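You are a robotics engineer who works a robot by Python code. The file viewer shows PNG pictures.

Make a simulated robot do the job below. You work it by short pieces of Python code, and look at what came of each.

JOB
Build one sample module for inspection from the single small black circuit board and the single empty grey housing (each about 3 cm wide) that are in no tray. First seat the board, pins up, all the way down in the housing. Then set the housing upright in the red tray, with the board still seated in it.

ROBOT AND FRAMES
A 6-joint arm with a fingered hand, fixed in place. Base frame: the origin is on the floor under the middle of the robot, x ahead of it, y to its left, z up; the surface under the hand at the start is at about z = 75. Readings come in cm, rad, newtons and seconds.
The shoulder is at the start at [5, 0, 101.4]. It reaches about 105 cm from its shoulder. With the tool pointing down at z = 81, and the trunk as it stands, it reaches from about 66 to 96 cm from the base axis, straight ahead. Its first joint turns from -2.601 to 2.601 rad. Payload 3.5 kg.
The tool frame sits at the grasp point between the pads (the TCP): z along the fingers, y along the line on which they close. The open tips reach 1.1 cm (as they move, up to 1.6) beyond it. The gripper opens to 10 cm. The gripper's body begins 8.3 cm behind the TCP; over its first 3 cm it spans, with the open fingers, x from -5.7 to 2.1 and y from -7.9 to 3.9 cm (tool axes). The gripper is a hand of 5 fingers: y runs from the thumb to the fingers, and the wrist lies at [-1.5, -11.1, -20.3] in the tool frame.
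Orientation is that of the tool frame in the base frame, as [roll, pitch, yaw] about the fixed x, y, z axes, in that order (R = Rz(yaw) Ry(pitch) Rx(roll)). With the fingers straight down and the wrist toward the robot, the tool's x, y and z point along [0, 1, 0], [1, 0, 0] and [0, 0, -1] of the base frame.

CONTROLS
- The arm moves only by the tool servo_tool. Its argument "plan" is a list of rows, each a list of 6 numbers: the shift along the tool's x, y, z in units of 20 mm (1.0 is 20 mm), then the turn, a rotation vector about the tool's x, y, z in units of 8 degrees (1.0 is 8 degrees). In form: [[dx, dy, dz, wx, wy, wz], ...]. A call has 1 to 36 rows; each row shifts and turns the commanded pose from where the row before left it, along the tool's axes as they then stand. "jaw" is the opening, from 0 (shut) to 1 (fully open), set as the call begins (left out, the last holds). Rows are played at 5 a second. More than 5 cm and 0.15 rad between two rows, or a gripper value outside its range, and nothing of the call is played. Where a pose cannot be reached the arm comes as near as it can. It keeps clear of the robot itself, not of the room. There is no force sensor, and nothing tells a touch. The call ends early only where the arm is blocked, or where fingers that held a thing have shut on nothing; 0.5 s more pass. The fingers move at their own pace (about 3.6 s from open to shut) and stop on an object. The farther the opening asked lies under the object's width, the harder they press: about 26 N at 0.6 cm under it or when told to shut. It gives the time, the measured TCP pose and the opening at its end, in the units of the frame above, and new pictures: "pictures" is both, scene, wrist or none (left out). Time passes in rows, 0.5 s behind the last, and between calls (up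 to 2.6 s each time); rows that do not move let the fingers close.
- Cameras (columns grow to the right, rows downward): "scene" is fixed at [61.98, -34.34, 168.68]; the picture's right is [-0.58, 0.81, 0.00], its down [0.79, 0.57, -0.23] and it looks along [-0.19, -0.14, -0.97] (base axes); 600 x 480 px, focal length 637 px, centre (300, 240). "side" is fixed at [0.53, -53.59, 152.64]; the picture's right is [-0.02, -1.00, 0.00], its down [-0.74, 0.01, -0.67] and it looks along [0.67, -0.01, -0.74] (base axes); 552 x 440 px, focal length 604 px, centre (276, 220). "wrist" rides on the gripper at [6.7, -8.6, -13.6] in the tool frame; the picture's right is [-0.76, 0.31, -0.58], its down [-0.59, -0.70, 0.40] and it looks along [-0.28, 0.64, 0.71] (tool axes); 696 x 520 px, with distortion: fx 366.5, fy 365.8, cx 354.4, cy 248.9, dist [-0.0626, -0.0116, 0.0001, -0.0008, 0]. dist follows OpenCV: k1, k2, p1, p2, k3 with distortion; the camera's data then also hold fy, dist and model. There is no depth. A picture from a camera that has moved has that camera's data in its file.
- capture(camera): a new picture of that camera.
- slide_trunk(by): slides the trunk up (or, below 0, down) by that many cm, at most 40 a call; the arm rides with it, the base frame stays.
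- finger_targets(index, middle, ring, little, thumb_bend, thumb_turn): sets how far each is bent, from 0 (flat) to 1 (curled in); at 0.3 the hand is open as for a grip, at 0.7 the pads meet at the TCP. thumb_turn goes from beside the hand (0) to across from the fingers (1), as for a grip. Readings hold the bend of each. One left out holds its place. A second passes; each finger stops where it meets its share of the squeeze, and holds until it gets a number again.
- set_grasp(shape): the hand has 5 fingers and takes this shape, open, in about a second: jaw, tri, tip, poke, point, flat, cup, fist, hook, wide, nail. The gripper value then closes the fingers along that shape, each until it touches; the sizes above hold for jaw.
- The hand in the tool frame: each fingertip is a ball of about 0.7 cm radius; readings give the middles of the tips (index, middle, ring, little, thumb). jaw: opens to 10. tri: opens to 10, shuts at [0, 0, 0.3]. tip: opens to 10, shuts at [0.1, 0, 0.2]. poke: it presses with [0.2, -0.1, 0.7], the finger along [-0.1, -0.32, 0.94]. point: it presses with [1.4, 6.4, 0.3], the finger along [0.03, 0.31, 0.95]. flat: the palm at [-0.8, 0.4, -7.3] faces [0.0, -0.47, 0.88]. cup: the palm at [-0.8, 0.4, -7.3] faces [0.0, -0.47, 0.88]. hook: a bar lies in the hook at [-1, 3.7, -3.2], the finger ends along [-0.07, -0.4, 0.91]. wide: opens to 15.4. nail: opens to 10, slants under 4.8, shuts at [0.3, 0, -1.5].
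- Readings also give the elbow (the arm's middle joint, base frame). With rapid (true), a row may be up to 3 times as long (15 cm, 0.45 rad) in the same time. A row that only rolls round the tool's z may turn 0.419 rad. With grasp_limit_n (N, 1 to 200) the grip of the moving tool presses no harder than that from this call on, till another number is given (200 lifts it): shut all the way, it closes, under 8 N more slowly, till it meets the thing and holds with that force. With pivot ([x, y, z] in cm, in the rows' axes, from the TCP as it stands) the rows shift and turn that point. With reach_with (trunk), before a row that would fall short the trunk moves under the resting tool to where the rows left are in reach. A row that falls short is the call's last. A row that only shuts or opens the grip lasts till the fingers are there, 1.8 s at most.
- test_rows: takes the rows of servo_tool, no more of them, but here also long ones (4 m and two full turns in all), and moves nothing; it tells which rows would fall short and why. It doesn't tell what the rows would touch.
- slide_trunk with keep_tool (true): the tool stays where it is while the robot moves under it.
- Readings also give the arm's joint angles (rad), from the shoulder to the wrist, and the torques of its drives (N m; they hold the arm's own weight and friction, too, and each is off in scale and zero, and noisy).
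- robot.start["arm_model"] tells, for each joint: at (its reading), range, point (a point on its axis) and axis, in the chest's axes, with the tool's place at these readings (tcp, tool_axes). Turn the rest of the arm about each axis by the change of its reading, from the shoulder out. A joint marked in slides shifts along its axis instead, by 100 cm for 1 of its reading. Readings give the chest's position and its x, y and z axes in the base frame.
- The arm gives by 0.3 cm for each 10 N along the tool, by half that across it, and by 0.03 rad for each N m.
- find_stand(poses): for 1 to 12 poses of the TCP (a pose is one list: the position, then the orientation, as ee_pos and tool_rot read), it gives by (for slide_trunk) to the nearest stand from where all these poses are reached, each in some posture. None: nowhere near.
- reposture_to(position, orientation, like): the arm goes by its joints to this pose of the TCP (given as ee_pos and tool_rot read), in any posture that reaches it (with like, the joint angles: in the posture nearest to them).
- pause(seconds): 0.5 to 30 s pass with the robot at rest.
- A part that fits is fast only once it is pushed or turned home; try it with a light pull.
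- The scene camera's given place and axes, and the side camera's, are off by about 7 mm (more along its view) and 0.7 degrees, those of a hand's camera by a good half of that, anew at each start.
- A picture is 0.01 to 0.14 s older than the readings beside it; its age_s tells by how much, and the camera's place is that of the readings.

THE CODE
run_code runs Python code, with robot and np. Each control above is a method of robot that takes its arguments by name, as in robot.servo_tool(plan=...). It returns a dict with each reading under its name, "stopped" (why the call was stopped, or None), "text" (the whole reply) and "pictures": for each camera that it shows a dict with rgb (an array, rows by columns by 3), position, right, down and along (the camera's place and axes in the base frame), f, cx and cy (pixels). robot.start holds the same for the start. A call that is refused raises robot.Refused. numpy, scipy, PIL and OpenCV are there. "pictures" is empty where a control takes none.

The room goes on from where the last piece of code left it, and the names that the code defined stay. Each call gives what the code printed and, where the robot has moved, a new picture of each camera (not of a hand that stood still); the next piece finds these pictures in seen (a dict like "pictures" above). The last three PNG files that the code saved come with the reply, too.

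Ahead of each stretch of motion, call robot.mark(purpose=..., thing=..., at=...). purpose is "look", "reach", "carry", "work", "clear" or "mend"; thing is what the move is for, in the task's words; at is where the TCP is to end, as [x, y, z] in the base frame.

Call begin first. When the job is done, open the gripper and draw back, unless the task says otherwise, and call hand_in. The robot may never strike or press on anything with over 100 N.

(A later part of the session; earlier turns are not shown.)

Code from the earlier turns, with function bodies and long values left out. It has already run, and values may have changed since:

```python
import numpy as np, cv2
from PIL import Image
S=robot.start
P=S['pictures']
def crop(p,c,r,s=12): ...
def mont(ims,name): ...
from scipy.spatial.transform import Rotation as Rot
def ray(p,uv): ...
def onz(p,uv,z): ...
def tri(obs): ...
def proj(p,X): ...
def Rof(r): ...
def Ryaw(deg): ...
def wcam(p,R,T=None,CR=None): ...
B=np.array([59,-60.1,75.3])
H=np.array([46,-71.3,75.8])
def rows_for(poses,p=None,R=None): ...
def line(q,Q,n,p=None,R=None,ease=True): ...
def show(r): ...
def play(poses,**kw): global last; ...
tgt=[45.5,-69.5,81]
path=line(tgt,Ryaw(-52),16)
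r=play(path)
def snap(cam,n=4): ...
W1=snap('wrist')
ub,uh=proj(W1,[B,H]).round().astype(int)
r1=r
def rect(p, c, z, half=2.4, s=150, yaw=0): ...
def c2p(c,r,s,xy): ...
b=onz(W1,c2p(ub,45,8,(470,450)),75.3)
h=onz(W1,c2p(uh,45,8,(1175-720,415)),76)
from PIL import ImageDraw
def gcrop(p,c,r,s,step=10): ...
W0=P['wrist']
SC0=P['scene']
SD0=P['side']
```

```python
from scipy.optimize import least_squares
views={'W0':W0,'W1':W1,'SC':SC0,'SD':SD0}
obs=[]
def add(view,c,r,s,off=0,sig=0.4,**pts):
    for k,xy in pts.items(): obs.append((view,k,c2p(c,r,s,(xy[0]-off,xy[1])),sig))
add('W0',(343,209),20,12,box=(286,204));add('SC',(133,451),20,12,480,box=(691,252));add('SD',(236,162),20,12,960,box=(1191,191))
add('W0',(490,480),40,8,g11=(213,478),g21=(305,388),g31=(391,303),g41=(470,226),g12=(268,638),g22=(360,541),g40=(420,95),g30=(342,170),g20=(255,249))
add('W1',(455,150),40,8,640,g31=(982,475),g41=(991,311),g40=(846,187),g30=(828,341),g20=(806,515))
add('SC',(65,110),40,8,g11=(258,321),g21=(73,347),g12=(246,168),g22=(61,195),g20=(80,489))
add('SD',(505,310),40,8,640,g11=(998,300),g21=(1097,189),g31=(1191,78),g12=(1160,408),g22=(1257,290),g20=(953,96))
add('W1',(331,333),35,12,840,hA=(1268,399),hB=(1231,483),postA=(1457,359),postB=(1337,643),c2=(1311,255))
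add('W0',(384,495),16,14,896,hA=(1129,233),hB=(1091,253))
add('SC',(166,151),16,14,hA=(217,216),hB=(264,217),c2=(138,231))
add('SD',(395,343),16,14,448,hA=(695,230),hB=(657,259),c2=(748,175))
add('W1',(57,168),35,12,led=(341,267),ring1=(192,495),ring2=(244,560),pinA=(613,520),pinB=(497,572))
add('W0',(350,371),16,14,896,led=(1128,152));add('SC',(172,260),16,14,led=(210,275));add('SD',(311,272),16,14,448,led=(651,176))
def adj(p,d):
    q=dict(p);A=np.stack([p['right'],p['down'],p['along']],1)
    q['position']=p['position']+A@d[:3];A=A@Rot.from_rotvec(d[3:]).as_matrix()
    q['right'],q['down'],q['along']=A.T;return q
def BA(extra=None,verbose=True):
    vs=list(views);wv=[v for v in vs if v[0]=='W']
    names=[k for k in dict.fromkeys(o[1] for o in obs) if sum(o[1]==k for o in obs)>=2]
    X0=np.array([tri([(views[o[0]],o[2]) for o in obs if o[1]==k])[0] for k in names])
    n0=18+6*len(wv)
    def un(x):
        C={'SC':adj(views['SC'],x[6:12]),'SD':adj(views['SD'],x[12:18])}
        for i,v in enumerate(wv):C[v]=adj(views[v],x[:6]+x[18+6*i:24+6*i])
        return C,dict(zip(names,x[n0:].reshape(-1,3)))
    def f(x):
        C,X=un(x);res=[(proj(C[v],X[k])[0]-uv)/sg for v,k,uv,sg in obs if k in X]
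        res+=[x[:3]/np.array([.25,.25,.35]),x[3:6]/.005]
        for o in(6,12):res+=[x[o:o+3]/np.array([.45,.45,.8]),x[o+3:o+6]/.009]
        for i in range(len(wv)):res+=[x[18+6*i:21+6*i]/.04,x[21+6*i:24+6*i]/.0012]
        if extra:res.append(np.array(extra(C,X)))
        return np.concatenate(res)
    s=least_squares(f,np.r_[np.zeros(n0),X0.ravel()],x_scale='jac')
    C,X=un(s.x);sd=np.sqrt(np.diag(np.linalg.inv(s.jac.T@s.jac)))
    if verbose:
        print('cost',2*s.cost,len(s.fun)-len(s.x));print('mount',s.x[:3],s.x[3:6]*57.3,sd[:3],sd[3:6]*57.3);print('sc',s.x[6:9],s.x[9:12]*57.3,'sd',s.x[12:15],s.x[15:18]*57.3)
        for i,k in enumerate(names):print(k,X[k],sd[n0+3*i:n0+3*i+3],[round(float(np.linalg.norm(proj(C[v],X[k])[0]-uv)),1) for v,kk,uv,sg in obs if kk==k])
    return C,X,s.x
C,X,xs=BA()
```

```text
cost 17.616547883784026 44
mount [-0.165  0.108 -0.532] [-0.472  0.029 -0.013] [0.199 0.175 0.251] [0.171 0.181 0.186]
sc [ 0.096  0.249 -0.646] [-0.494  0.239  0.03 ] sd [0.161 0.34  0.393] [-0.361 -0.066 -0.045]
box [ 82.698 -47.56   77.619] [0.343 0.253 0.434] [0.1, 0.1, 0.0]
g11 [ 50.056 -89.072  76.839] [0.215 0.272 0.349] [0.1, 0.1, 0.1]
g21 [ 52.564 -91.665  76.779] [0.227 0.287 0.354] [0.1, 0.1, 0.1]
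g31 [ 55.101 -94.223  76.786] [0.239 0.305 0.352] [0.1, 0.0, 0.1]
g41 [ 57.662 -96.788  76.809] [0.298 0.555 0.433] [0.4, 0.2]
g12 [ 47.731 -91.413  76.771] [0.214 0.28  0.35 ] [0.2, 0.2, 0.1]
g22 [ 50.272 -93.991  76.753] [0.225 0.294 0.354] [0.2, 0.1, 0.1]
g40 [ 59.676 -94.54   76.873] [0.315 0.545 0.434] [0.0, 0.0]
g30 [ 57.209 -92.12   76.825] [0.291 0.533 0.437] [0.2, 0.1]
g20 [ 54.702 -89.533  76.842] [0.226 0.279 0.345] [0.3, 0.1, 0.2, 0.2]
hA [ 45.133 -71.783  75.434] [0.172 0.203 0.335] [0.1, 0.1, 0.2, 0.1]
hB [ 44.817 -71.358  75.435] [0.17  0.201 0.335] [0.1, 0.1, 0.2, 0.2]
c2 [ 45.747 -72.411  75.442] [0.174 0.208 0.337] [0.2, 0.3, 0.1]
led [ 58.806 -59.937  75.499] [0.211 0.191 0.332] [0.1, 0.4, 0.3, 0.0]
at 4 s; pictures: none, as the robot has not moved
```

```python
for a,b,c in [((380,556),(554,490),(688,678)),((621,548),(375,608),(448,719)),((634,886),(217,422),(405,355)),((380,896),(388,334),(627,383))]:
    print(tri([(C['SC'],np.array(a)/2-.25),(C['SD'],np.array(b)/2-.25),(C['W0'],np.array(c)/2-.25)]))
b=onz(C['W1'],c2p(ub,45,8,(470,450)),75.3);h=onz(C['W1'],c2p(uh,45,8,(1175-720,415)),76);print(b,h)
def grid(im,s,step=1.0):
    d=ImageDraw.Draw(im);n=im.width
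    for k in np.arange(-20,21):
        x=n/2+k*step*s
        for kk in np.arange(-20,21):
            y=n/2+kk*step*s;d.line([x-3,y,x+3,y],fill='yellow');d.line([x,y-3,x,y+3],fill='yellow')
    return im
mont([grid(rect(C['W1'],b,75.3,yaw=-67),150),grid(rect(C['W1'],h,76,yaw=-54),150)],'a.png')
mont([grid(rect(C[v],b,82,half=14,s=20,yaw=-67),20,2) for v in('SC','SD','W0')],'b.png')
```

```text
(array([ 59.052, -54.801,  80.971]), [np.float64(0.15128485664762306), np.float64(0.10279279647182242), np.float64(0.18386381794690168)])
(array([ 48.739, -41.895,  80.939]), [np.float64(0.32202106458034535), np.float64(0.13951691430790927), np.float64(0.21661925947770116)])
(array([ 66.701, -27.814,  80.899]), [np.float64(0.1325480968654229), np.float64(0.1027971465369068), np.float64(0.045145624257014204)])
(array([ 76.994, -40.871,  80.872]), [np.float64(0.09666403530385986), np.float64(0.1020256632368158), np.float64(0.10583919653797995)])
[ 58.196 -60.118  75.3  ] [ 45.036 -71.351  76.   ]
at 4 s; pictures: a.png, b.png
```

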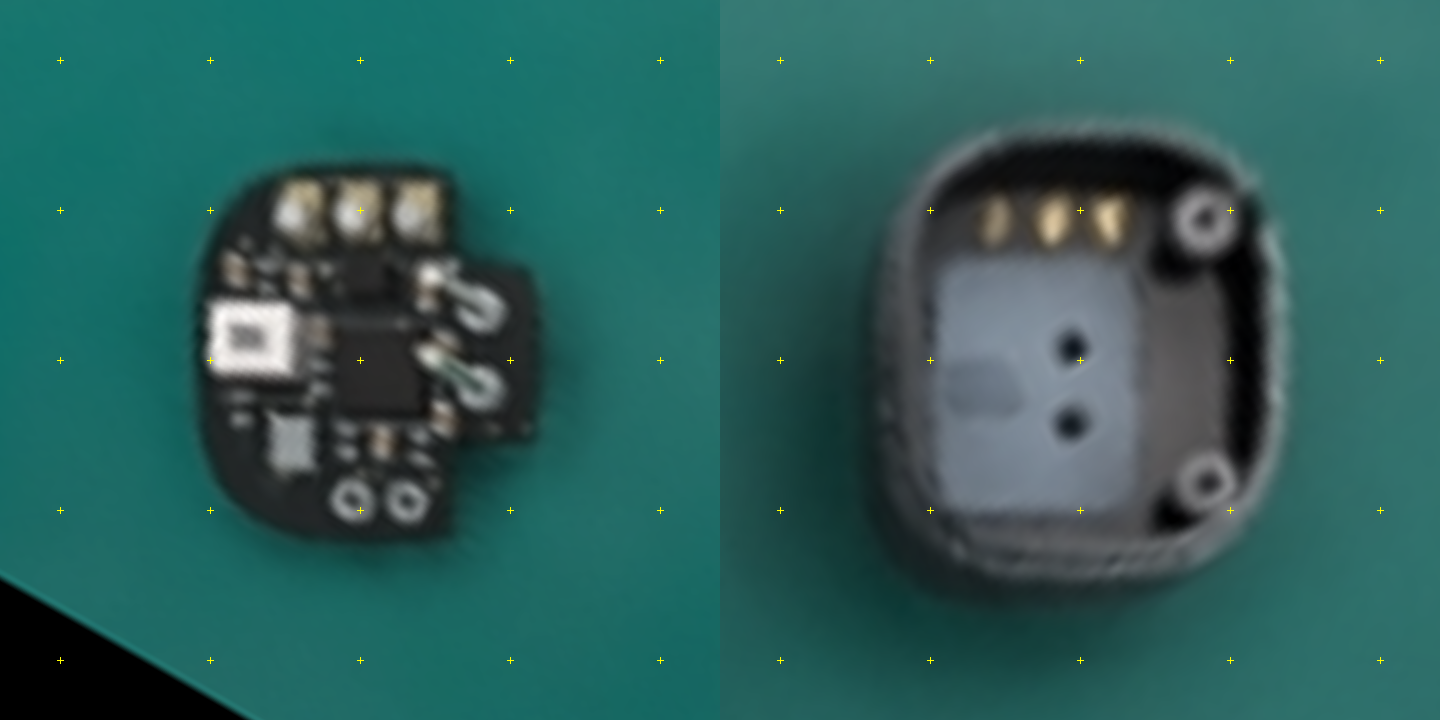

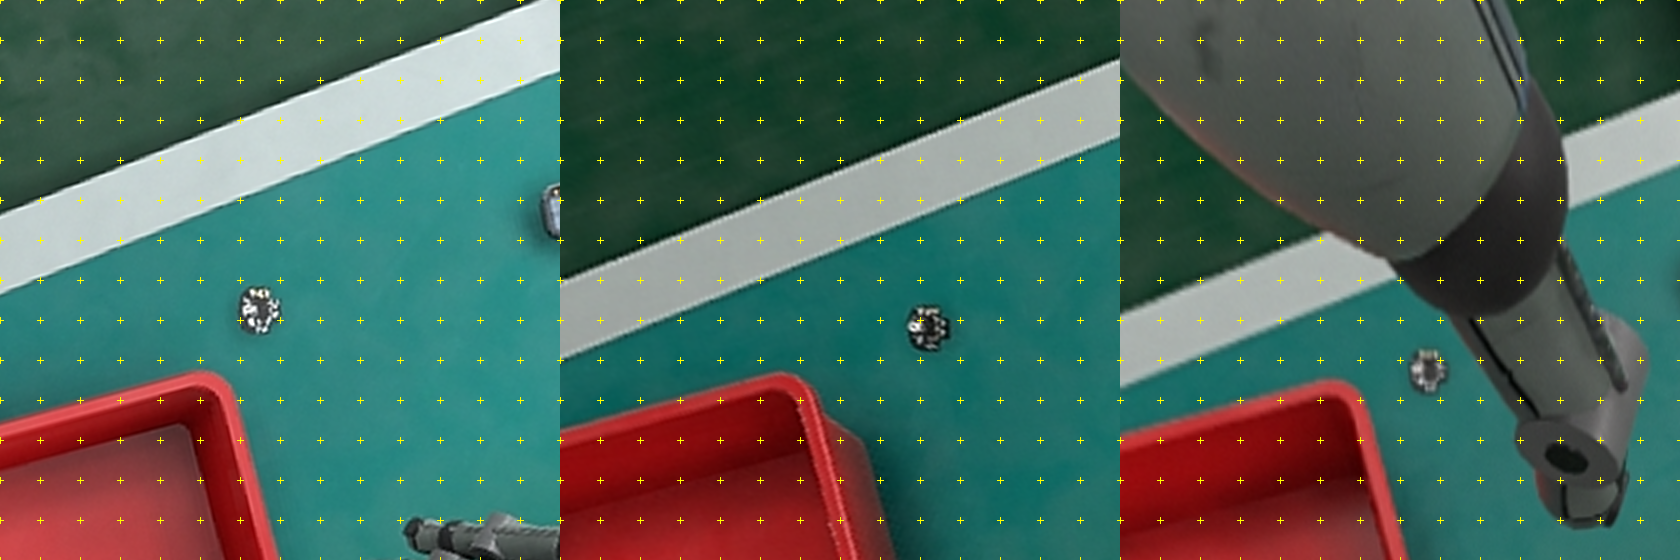

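```python
tgt=[58.15,-60.2,78.2]
path=line(tgt,Ryaw(-68.5),11)
print(robot.test_rows(plan=rows_for(path))['text'])
robot.mark(purpose='reach',thing='black circuit board',at=[58.15,-60.2,75.4])
r=robot.set_grasp(shape='nail');show(r)
r2=play(path,jaw=0.37)
W2=snap('wrist');SC2=snap('scene');SD2=snap('side')
gcrop(W2,(330,295),90,6,20).save('a.png')
mont([gcrop(SC2,(172,250),40,8),gcrop(SD2,(311,255),40,8)],'b.png')
```

```text
every row is in reach
fingertips at the last pose, as now bent (base frame): [[60.7, -65.0, 78.2], [59.2, -65.8, 77.8], [57.6, -66.5, 78.2], [56.0, -66.6, 80.3], [56.0, -54.7, 77.9]]
stopped None t 5.3 pos [45.52, -69.39, 81.03] rot [3.14, -0.003, 0.663] gap 9.99
 cmd [ 45.5 -69.5  81. ] [3.142 0.    0.663]
 tips [[0.12, 5.56, 0.01], [-0.89, -1.02, -2.89], [-2.39, -1.49, -3.5], [-3.55, -1.32, -4.11], [0.05, -5.88, 0.28]] bend [0.3, 0.89, 0.9, 0.91, 0.29, 0.98]
 q [1.086, 1.571, 0.0, 0.215, 0.134, -0.934, -0.223] tau [0.03, 18.0, -1.59, -0.26, 0.05, 0.83, 0.12] chest [0.01, -0.03, 101.32]
stopped None t 8.1 pos [58.13, -60.18, 78.19] rot [-3.138, 0.0, 0.373] gap 3.74
 cmd [ 58.15 -60.2   78.2 ] [3.142 0.    0.375]
 tips [[0.24, 2.59, -1.49], [-0.92, -1.23, -3.23], [-2.42, -1.74, -4.04], [-3.35, -1.61, -4.89], [0.02, -2.64, -1.38]] bend [0.66, 0.91, 0.94, 0.96, 0.45, 1.0]
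 q [0.813, 1.531, 0.0, 0.215, -0.281, -0.944, 0.48] tau [-0.28, 17.89, -1.6, -1.26, -0.34, 0.72, 0.09] chest [0.04, 0.0, 101.32]
at 8 s; pictures: scene, wrist, side, a.png, b.png
```

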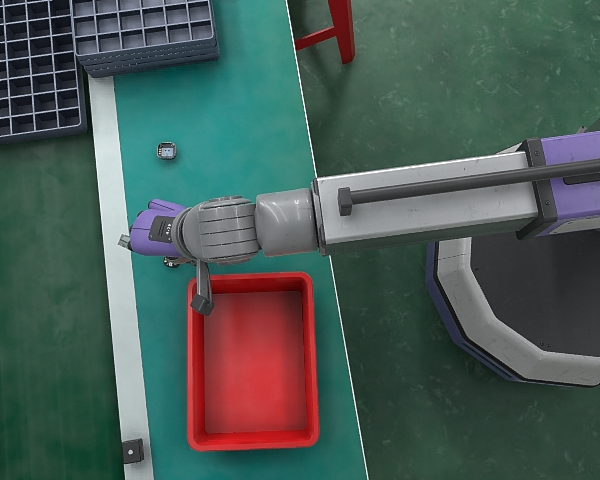

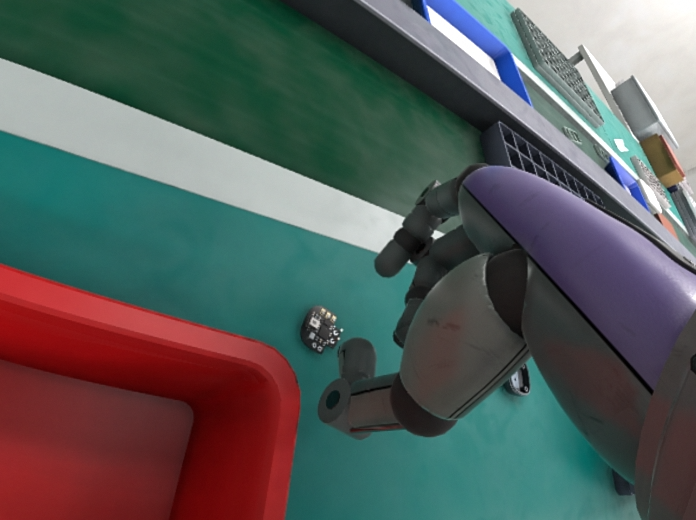

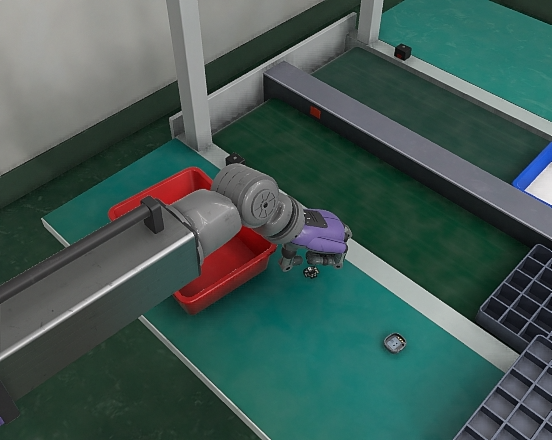

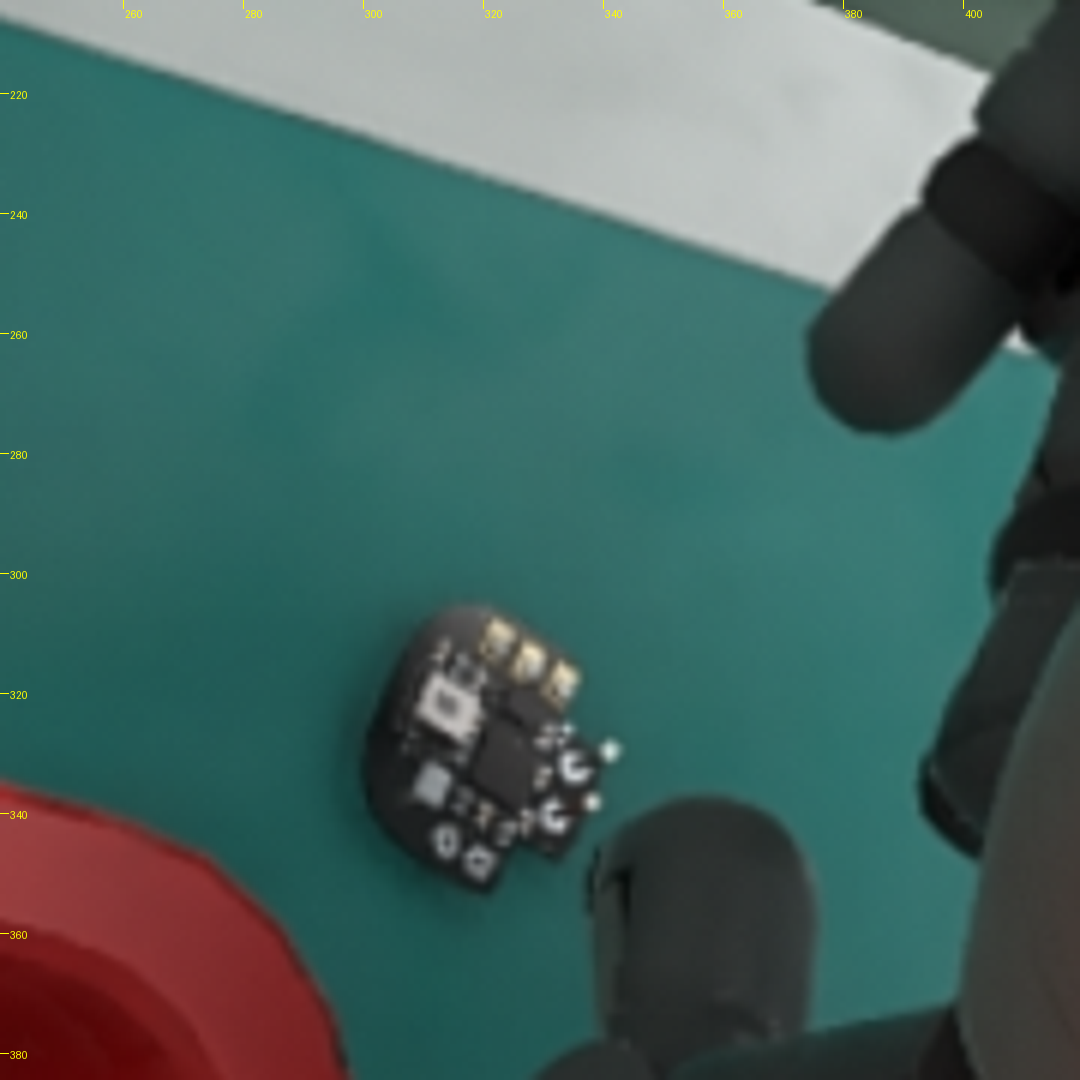

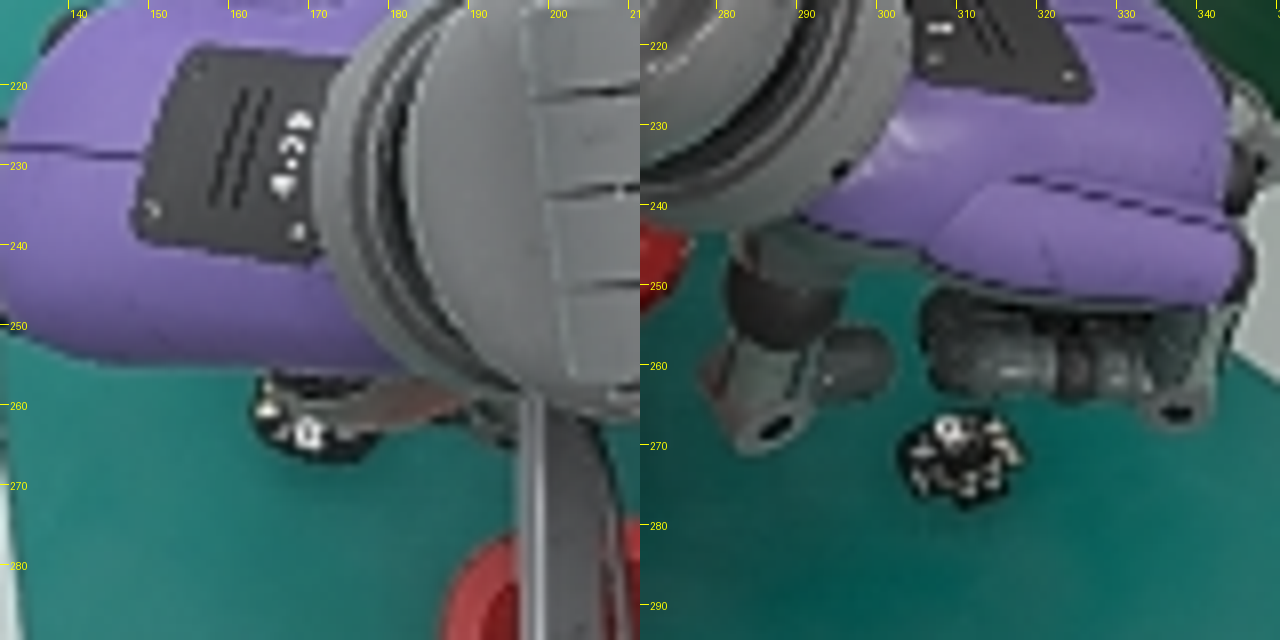

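```python
def overlay(p,cam,c,r,s,pts=(),circ=(),lines=()):
    im=gcrop(p,c,r,s,20);d=ImageDraw.Draw(im)
    T=lambda Xw:(proj(cam,Xw)-np.array(c)+r+.5)*s
    for Xw in pts:
        x,y=T(Xw)[0];d.line([x-5,y,x+5,y],fill='red');d.line([x,y-5,x,y+5],fill='red')
    for Xw,rad in circ:
        v=Xw-cam['position'];v/=np.linalg.norm(v);e1=np.cross(v,[0,0,1.]);e1/=np.linalg.norm(e1);e2=np.cross(v,e1)
        t=np.linspace(0,2*np.pi,60);d.line([tuple(q) for q in T(Xw+rad*(np.outer(np.cos(t),e1)+np.outer(np.sin(t),e2)))],fill='yellow')
    for L,col in lines:d.line([tuple(q) for q in T(L)],fill=col)
    return im
def tipsw(r): return np.array(r['ee_pos'])+np.array(r['fingertips'])@Rof(r['tool_rot']).T
print(Rof(r2['tool_rot']).T@(W2['position']-r2['ee_pos']), Rof(r2['tool_rot']).T@np.stack([W2['right'],W2['down'],W2['along']],1))
c2=adj(W2,xs[:6]);t2=tipsw(r2);t1=tipsw(r1)
mont([overlay(W2,c2,(370,310),75,5,circ=[(t2[0],.7),(t2[4],.7)]),overlay(W1,C['W1'],(350,335),125,3,circ=[(t1[i],.7) for i in(0,1,2,4)])],'a.png')
mont([crop(W2,(322,329),30,14),crop(W2,(510,148),35,12)],'b.png')
```

```text
[  6.677  -8.605 -13.779] [[-0.757 -0.588 -0.283]
 [ 0.308 -0.705  0.639]
 [-0.575  0.397  0.715]]
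at 8 s; pictures: a.png, b.png
```

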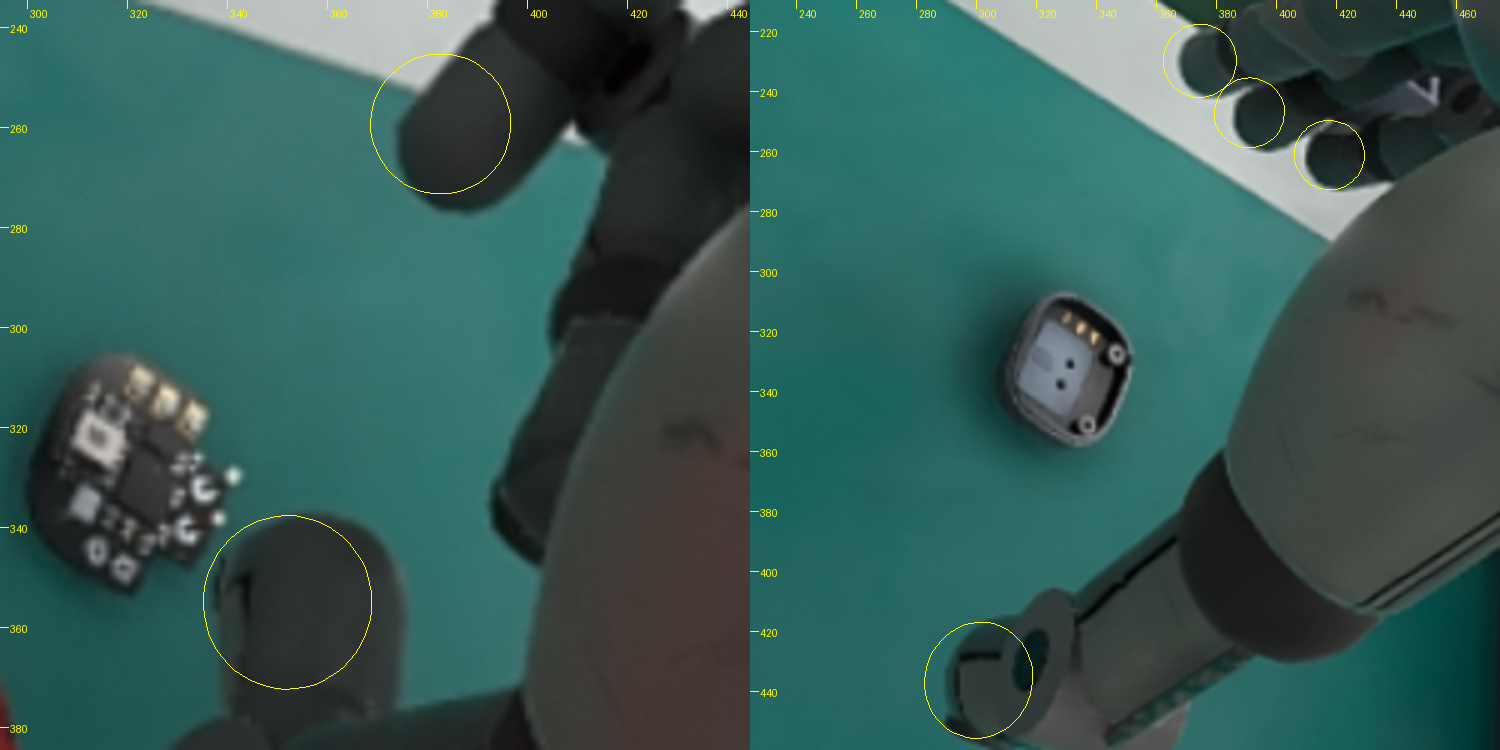

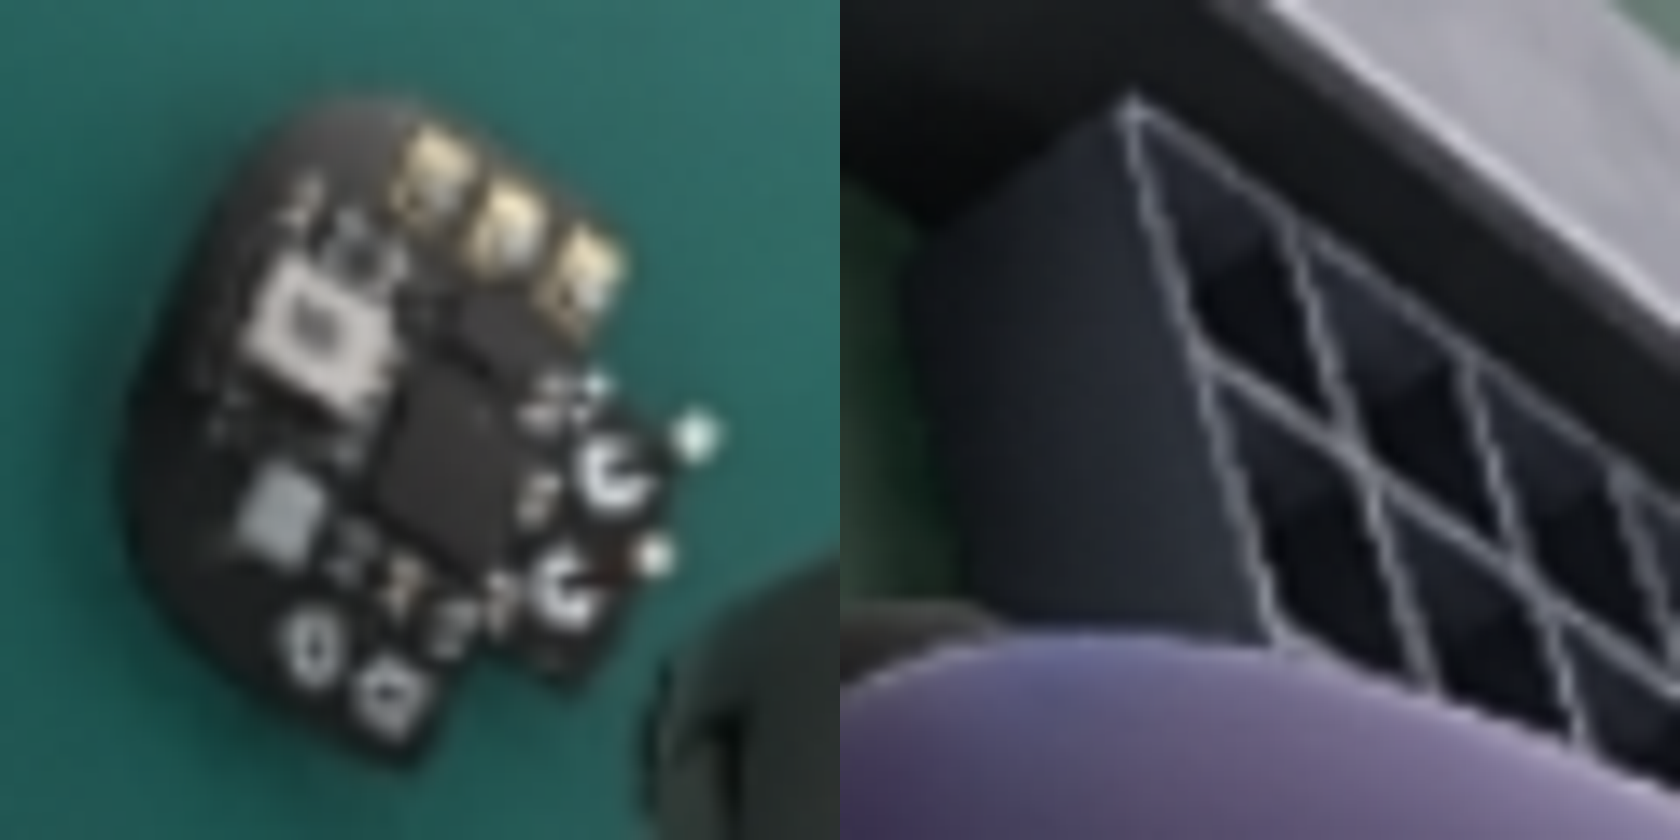

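```python
views['W2']=W2
add('W2',(322,329),30,14,led=(318,327),ring1=(312,647),ring2=(391,695),pinA=(613,474),pinB=(568,588),ptA=(695,434),ptB=(652,554),xtal=(280,515),s2=(508,226))
add('W1',(57,168),35,12,ptA=(613,440),ptB=(493,490),xtal=(222,386))
add('W2',(510,148),35,12,840,sig=.6,g40=(1203,357),g41=(1363,455))
rd={'W0':S,'W1':r1,'W2':r2}
def meanmount():
    Ts=[Rof(r['tool_rot']).T@(views[k]['position']-r['ee_pos']) for k,r in rd.items()]
    Rs=[Rof(r['tool_rot']).T@np.stack([views[k][a] for a in('right','down','along')],1) for k,r in rd.items()]
    return np.mean(Ts,0),Rot.from_matrix(Rs).mean().as_matrix()
camT,camR=meanmount();print(camT)
tipobs=[('W2',r2['fingertips'][0],(386.6,263)),('W2',r2['fingertips'][4],(357.3,355.5)),('W1',r1['fingertips'][0],(378,231)),('W1',r1['fingertips'][1],(396.5,249)),('W1',r1['fingertips'][2],(420,262)),('W1',r1['fingertips'][4],(308,437))]
def toolpose(p):
    A=np.stack([p[a] for a in('right','down','along')],1);R=A@camR.T;return p['position']-R@camT,R
def extra(C,X):
    o=[]
    for v,t,uv in tipobs:
        p,R=toolpose(views[v]);o+=list((proj(C[v],p+R@np.array(t))[0]-uv)/2.0)
    return o
C,X,xs=BA(extra);print(np.array(extra(C,X))*2)
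for k in rd:
    p,R=toolpose(views[k]);print(k,p,Rot.from_matrix(R).as_euler('xyz'),rd[k]['ee_pos'],rd[k]['tool_rot'])
```

```text
[  6.714  -8.593 -13.733]
cost 30.768761940635258 69
mount [-0.355  0.104 -0.697] [-0.204 -0.04  -0.189] [0.068 0.065 0.116] [0.116 0.131 0.126]
sc [ 0.2    0.289 -0.775] [-0.549  0.296 -0.244] sd [0.147 0.387 0.45 ] [-0.305 -0.257 -0.238]
box [ 82.726 -47.14   77.652] [0.175 0.12  0.246] [0.1, 0.1, 0.1]
g11 [ 50.259 -88.779  76.864] [0.082 0.166 0.176] [0.1, 0.1, 0.1]
g21 [ 52.779 -91.357  76.805] [0.088 0.175 0.18 ] [0.1, 0.1, 0.1]
g31 [ 55.326 -93.896  76.831] [0.094 0.19  0.168] [0.1, 0.0, 0.1]
g41 [ 57.861 -96.329  76.921] [0.103 0.235 0.175] [0.4, 0.3, 0.0]
g12 [ 47.947 -91.128  76.794] [0.084 0.175 0.178] [0.2, 0.2, 0.1]
g22 [ 50.499 -93.691  76.777] [0.09  0.184 0.181] [0.2, 0.1, 0.1]
g40 [ 59.758 -93.864  77.084] [0.103 0.219 0.169] [0.4, 0.1, 0.7]
g30 [ 57.403 -91.726  76.907] [0.171 0.442 0.291] [0.2, 0.1]
g20 [ 54.904 -89.212  76.884] [0.079 0.161 0.157] [0.3, 0.1, 0.2, 0.2]
hA [ 45.257 -71.528  75.46 ] [0.049 0.115 0.159] [0.0, 0.1, 0.2, 0.1]
hB [ 44.94  -71.105  75.46 ] [0.049 0.113 0.16 ] [0.0, 0.1, 0.2, 0.2]
c2 [ 45.875 -72.15   75.473] [0.051 0.118 0.163] [0.2, 0.3, 0.1]
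led [ 58.864 -59.631  75.532] [0.05  0.079 0.111] [0.1, 0.5, 0.2, 0.1, 0.1]
ring1 [ 57.942 -58.931  75.297] [0.05  0.078 0.11 ] [0.0, 0.0]
ring2 [ 57.601 -59.066  75.314] [0.05  0.078 0.11 ] [0.0, 0.0]
pinA [ 57.619 -60.429  75.368] [0.05  0.078 0.11 ] [0.1, 0.1]
pinB [ 57.419 -59.958  75.351] [0.05  0.078 0.109] [0.1, 0.1]
ptA [ 57.635 -60.427  75.97 ] [0.049 0.078 0.108] [0.1, 0.1]
ptB [ 57.427 -59.946  75.972] [0.049 0.078 0.108] [0.1, 0.0]
xtal [ 58.407 -59.116  75.376] [0.051 0.079 0.111] [0.1, 0.1]
[-0.014 -0.075 -0.464  2.233  1.001  0.306 -1.391 -0.564  1.456  0.369
 -0.124 -2.657]
W0 [ 45.966 -41.436 107.393] [3.14 0.   1.57] [45.98, -41.53, 107.36] [3.141, 0.0, 1.571]
W1 [ 45.506 -69.485  80.985] [ 3.138 -0.002  0.665] [45.52, -69.39, 81.03] [3.14, -0.003, 0.663]
W2 [ 58.089 -60.138  78.202] [-3.135 -0.001  0.372] [58.13, -60.18, 78.19] [-3.138, 0.0, 0.373]
at 8 s; pictures: none, as the robot has not moved
```

```python
bc=np.array([58.22,-59.88]);byaw=-68.2
mont([grid(rect(C[v],bc,75.3,half=1.7,s=230,yaw=byaw),230,.5) for v in('W1','W2')],'a.png')
hc=np.array([45.15,-71.2]);hyaw=-53.5
mont([grid(rect(C[v],hc,76.0,half=1.9,s=200,yaw=hyaw),200,.5) for v in('W1',)]+[grid(rect(dict(C['SC'],rgb=SC2['rgb']),hc,76.0,half=1.9,s=200,yaw=hyaw),200,.5)],'b.png')
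mont([grid(rect(dict(C['SD'],rgb=SD2['rgb']),hc,76.0,half=1.9,s=200,yaw=hyaw),200,.5),grid(rect(C['W0'],hc,76.0,half=1.9,s=200,yaw=hyaw),200,.5)],'c.png')
```

```text
at 8 s; pictures: a.png, b.png, c.png
```

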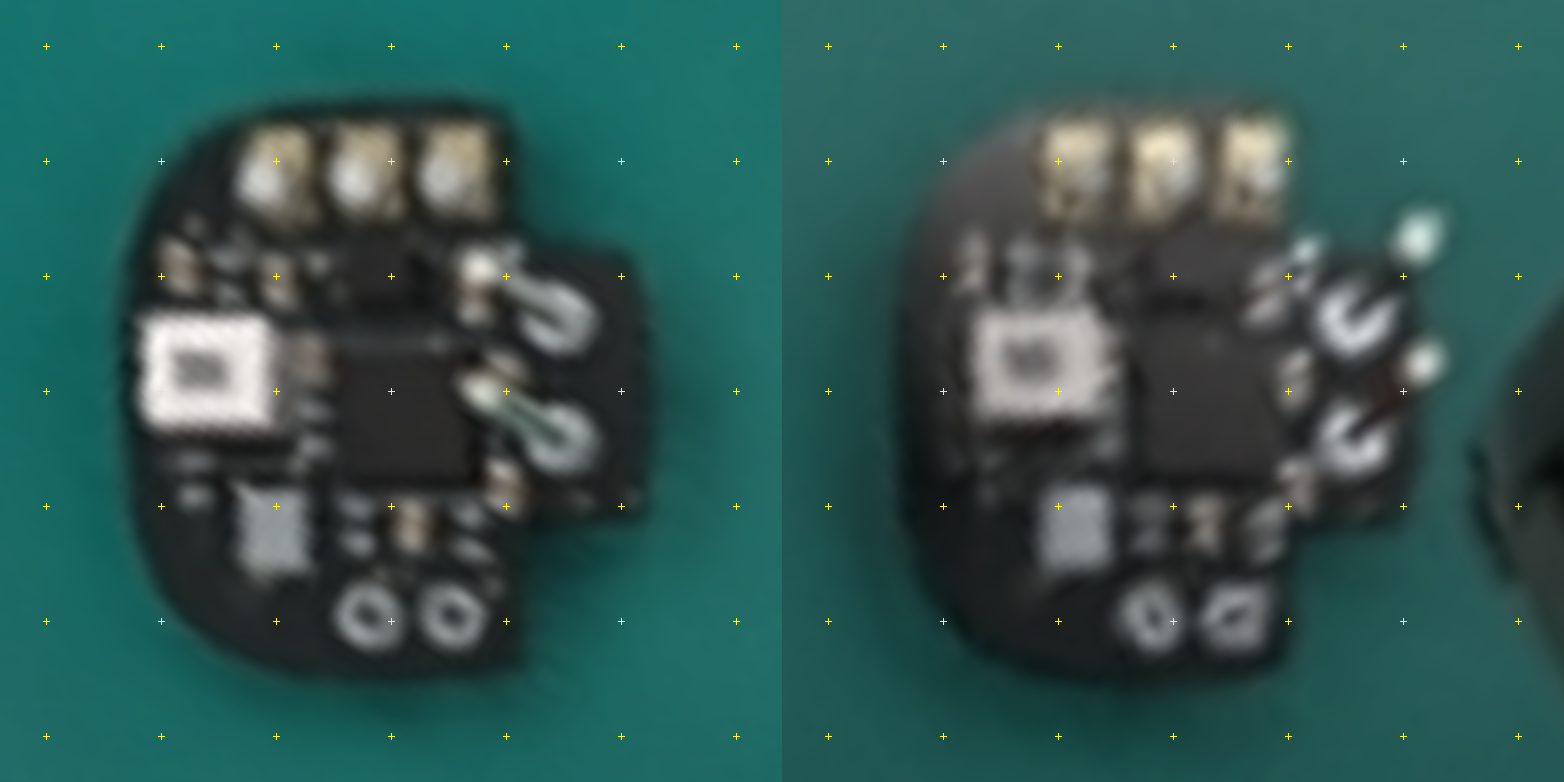

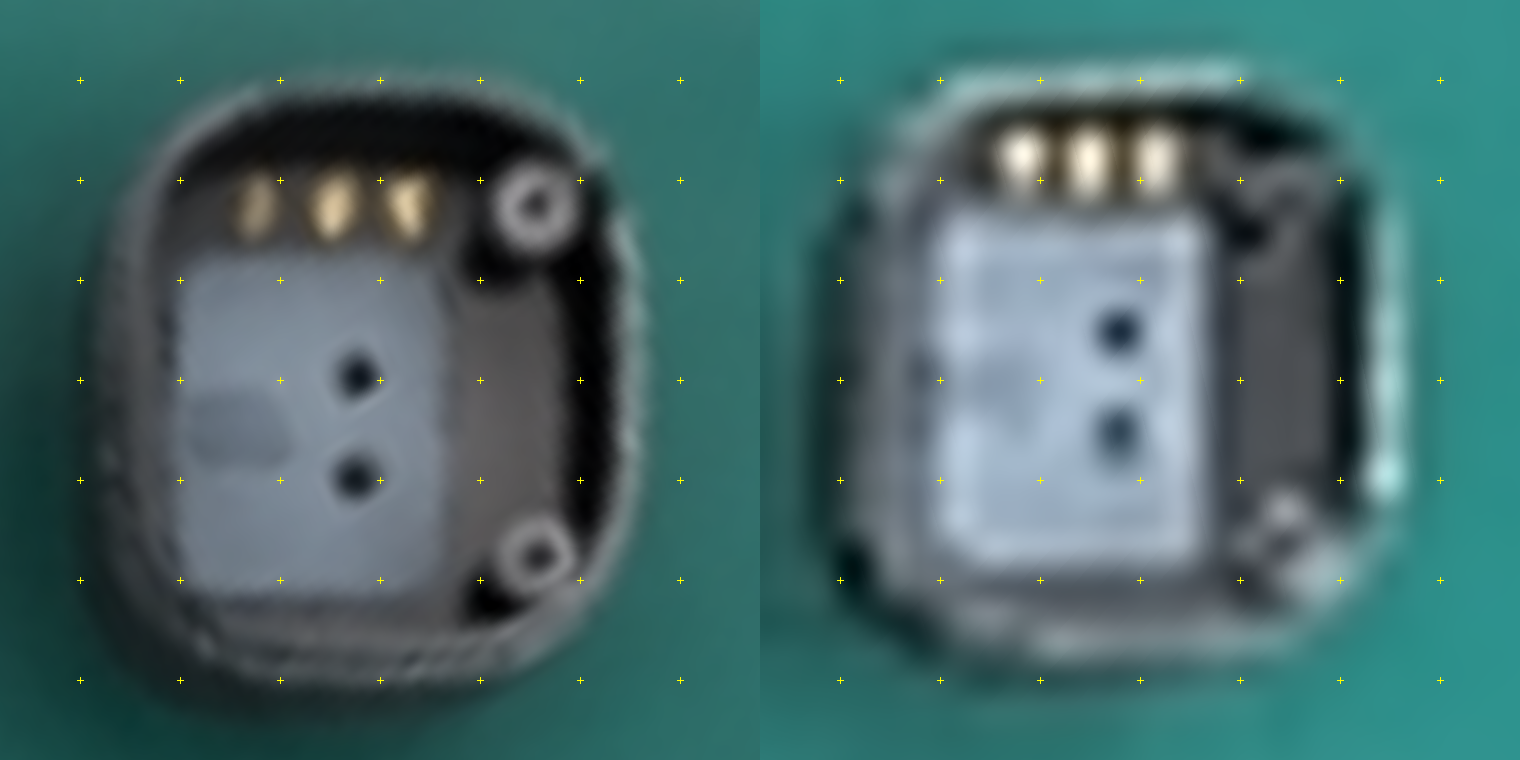

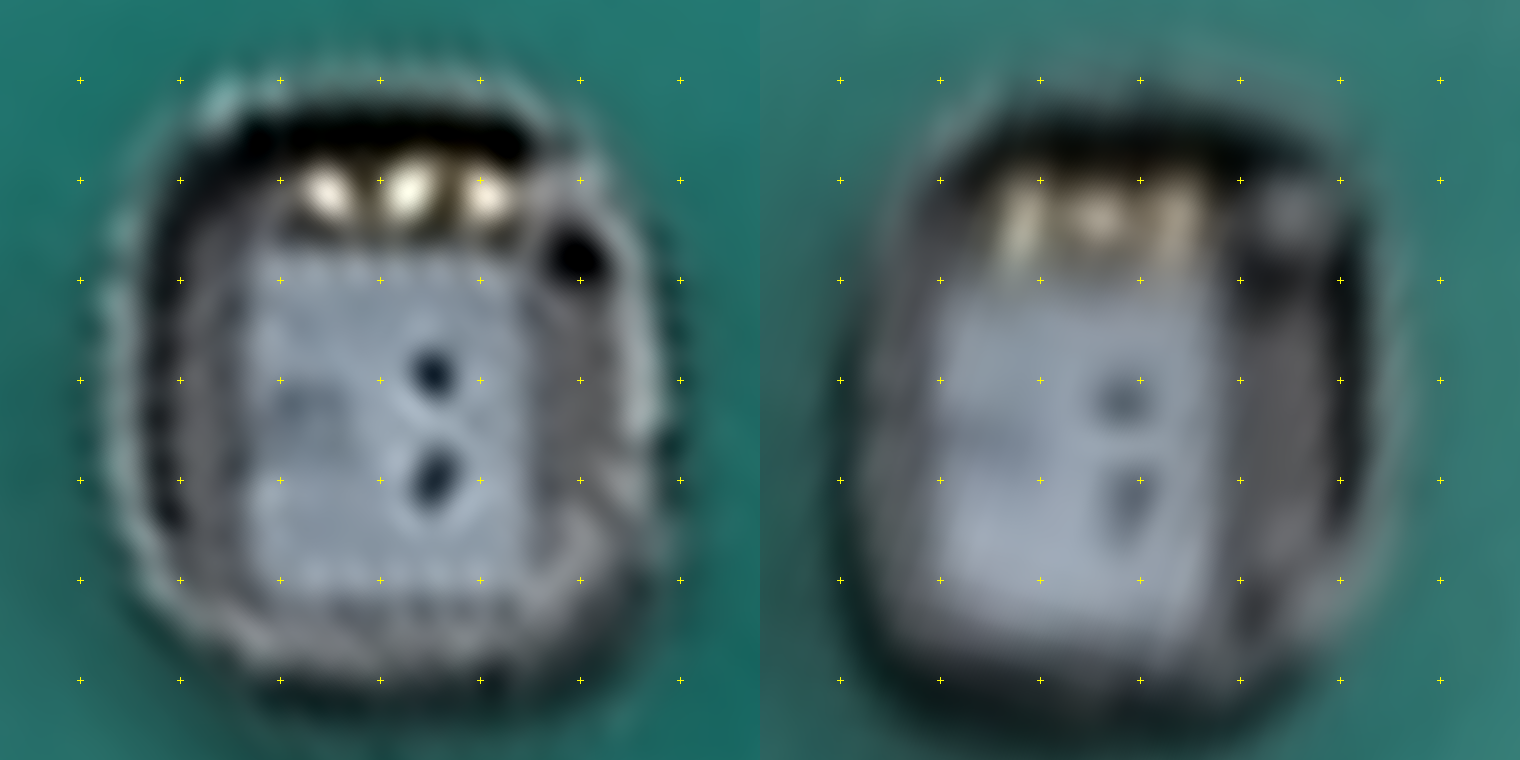

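```python
r3=play(line([58.13,-59.98,74.9],Ryaw(-69.5),6),jaw=0.34)
W3=snap('wrist');SD3=snap('side')
c3=adj(W3,xs[:6]);p3,R3=toolpose(W3);t3=p3+np.array(r3['fingertips'])@R3.T;print(p3,Rot.from_matrix(R3).as_euler('xyz'),t3)
mont([overlay(W3,c3,(365,310),70,7,pts=[X[k] for k in('led','ring1','ring2','ptA','ptB')],circ=[(t3[0],.7),(t3[4],.7)]),gcrop(SD3,(311,270),35,8)],'a.png')
```

```text
stopped None t 9.7 pos [58.05, -59.81, 74.88] rot [3.14, -0.002, 0.354] gap 3.48
 cmd [ 58.13 -59.98  74.9 ] [3.142 0.    0.358]
 tips [[0.21, 2.52, -1.37], [-0.92, -1.23, -3.23], [-2.42, -1.74, -4.04], [-3.35, -1.61, -4.89], [0.23, -2.47, -1.53]] bend [0.68, 0.91, 0.94, 0.96, 0.46, 1.0]
 q [0.808, 1.484, 0.0, 0.213, -0.309, -0.897, 0.529] tau [-0.31, 17.54, -1.58, -2.85, -0.46, 0.7, 0.19] chest [0.05, 0.0, 101.32]
[ 58.089 -59.875  74.887] [ 3.138 -0.003  0.357] [[ 59.16  -62.16   76.266]
 [ 56.786 -59.037  78.111]
 [ 55.199 -59.081  78.915]
 [ 54.37  -59.526  79.763]
 [ 57.436 -57.477  76.409]]
at 10 s; pictures: scene, wrist, side, a.png
```

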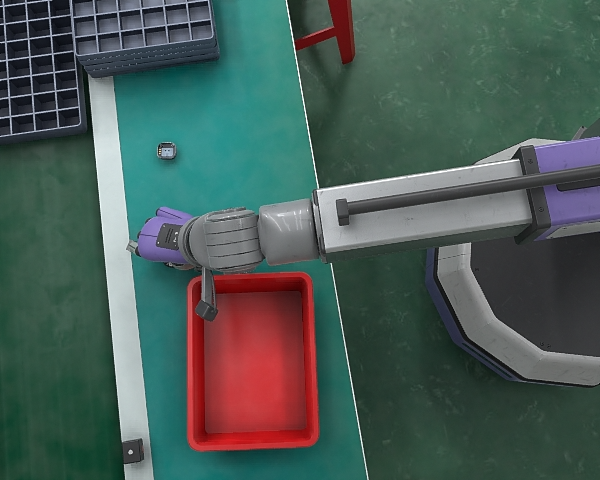

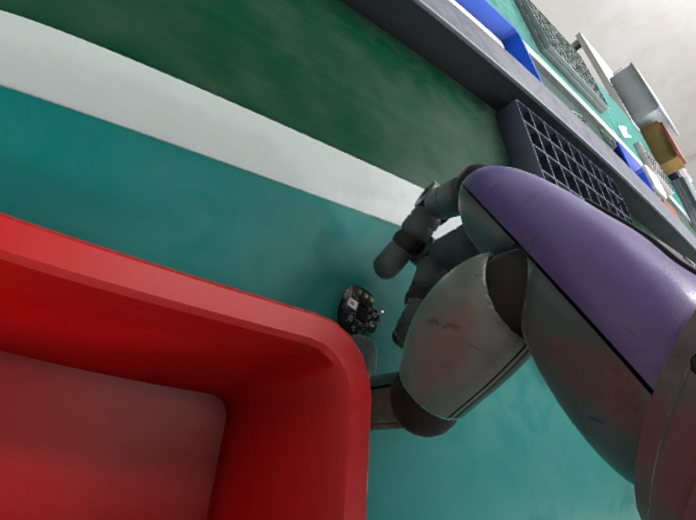

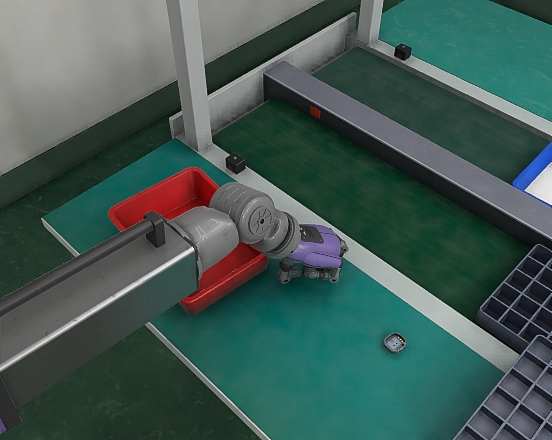

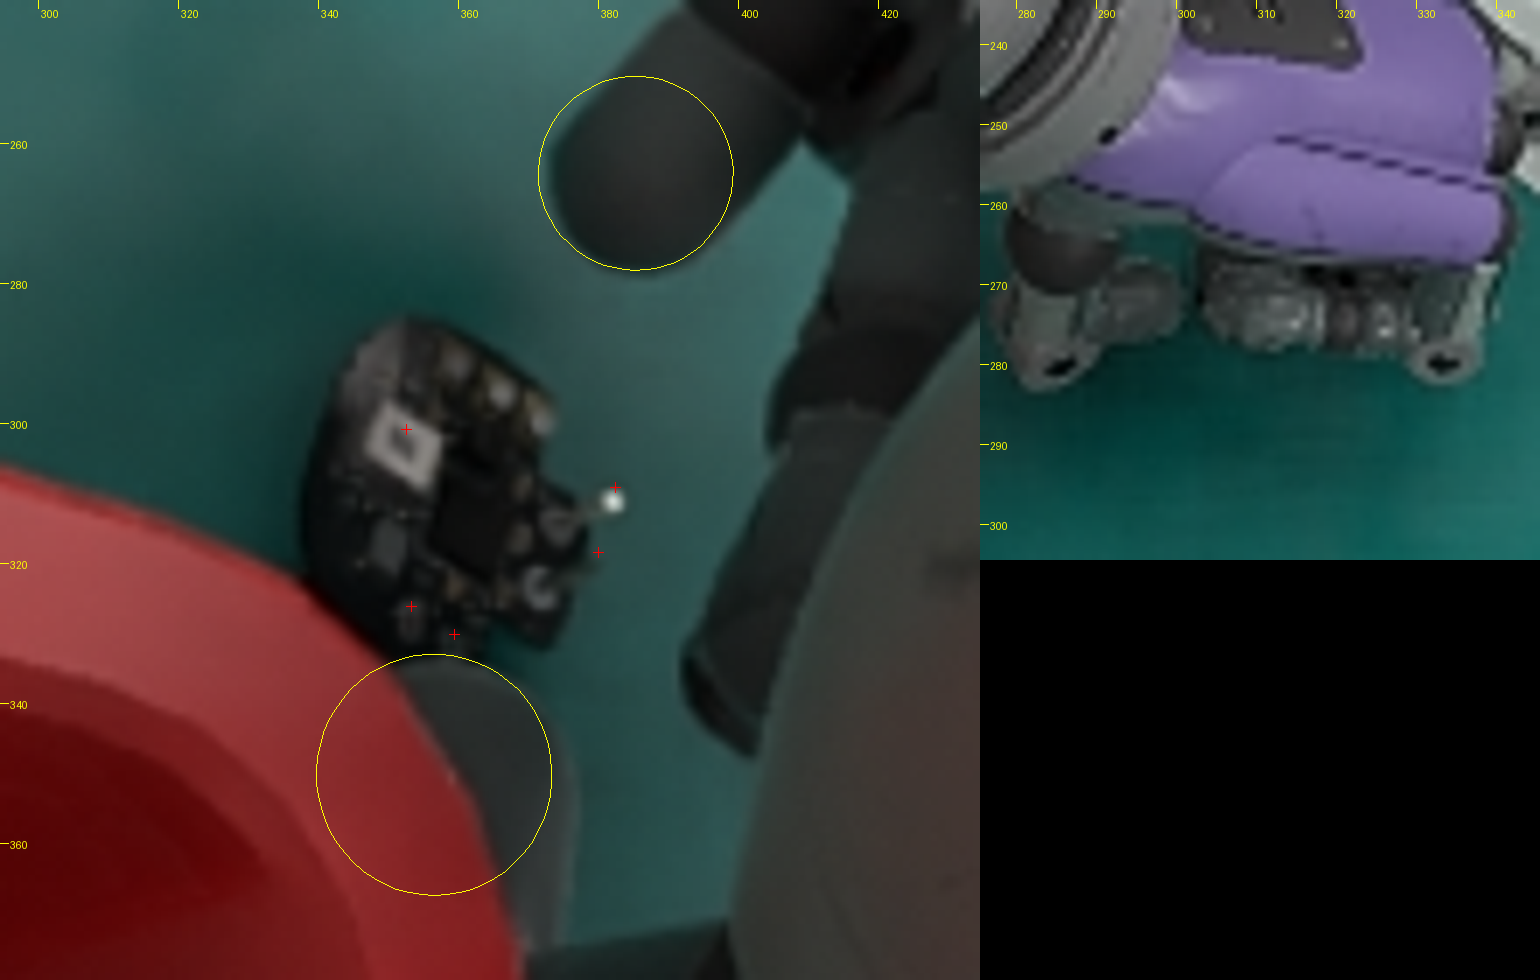

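```python
r4=play(line([58.10,-59.96,74.3],Ryaw(-69.3),3))
W4=snap('wrist')
c4=adj(W4,xs[:6]);p4,R4=toolpose(W4);t4=p4+np.array(r4['fingertips'])@R4.T;print(p4,Rot.from_matrix(R4).as_euler('xyz'))
def gam(p,g=0.6):
    q=dict(p);q['rgb']=(255*(p['rgb']/255.)**g).astype(np.uint8);return q
mont([overlay(gam(W3),c3,(370,300),55,7,pts=[X[k] for k in('led','ring1','ring2','ptA','ptB')]),overlay(gam(W4),c4,(370,300),55,7,pts=[X[k] for k in('led','ring1','ring2','ptA','ptB')])],'a.png')
```

```text
stopped None t 10.6 pos [57.91, -59.75, 74.45] rot [3.139, -0.002, 0.363] gap 3.42
 cmd [ 58.1  -59.96  74.3 ] [3.142 0.    0.361]
 tips [[0.2, 2.46, -1.38], [-0.92, -1.23, -3.23], [-2.42, -1.74, -4.04], [-3.35, -1.61, -4.89], [0.23, -2.47, -1.53]] bend [0.68, 0.91, 0.94, 0.96, 0.46, 1.0]
 q [0.81, 1.475, 0.0, 0.213, -0.304, -0.887, 0.52] tau [1.04, 15.95, -1.74, -3.15, -0.4, 0.63, 0.08] chest [0.04, 0.01, 101.33]
[ 57.962 -59.986  74.311] [ 3.14  -0.003  0.363]
at 11 s; pictures: scene, wrist, side, a.png
```

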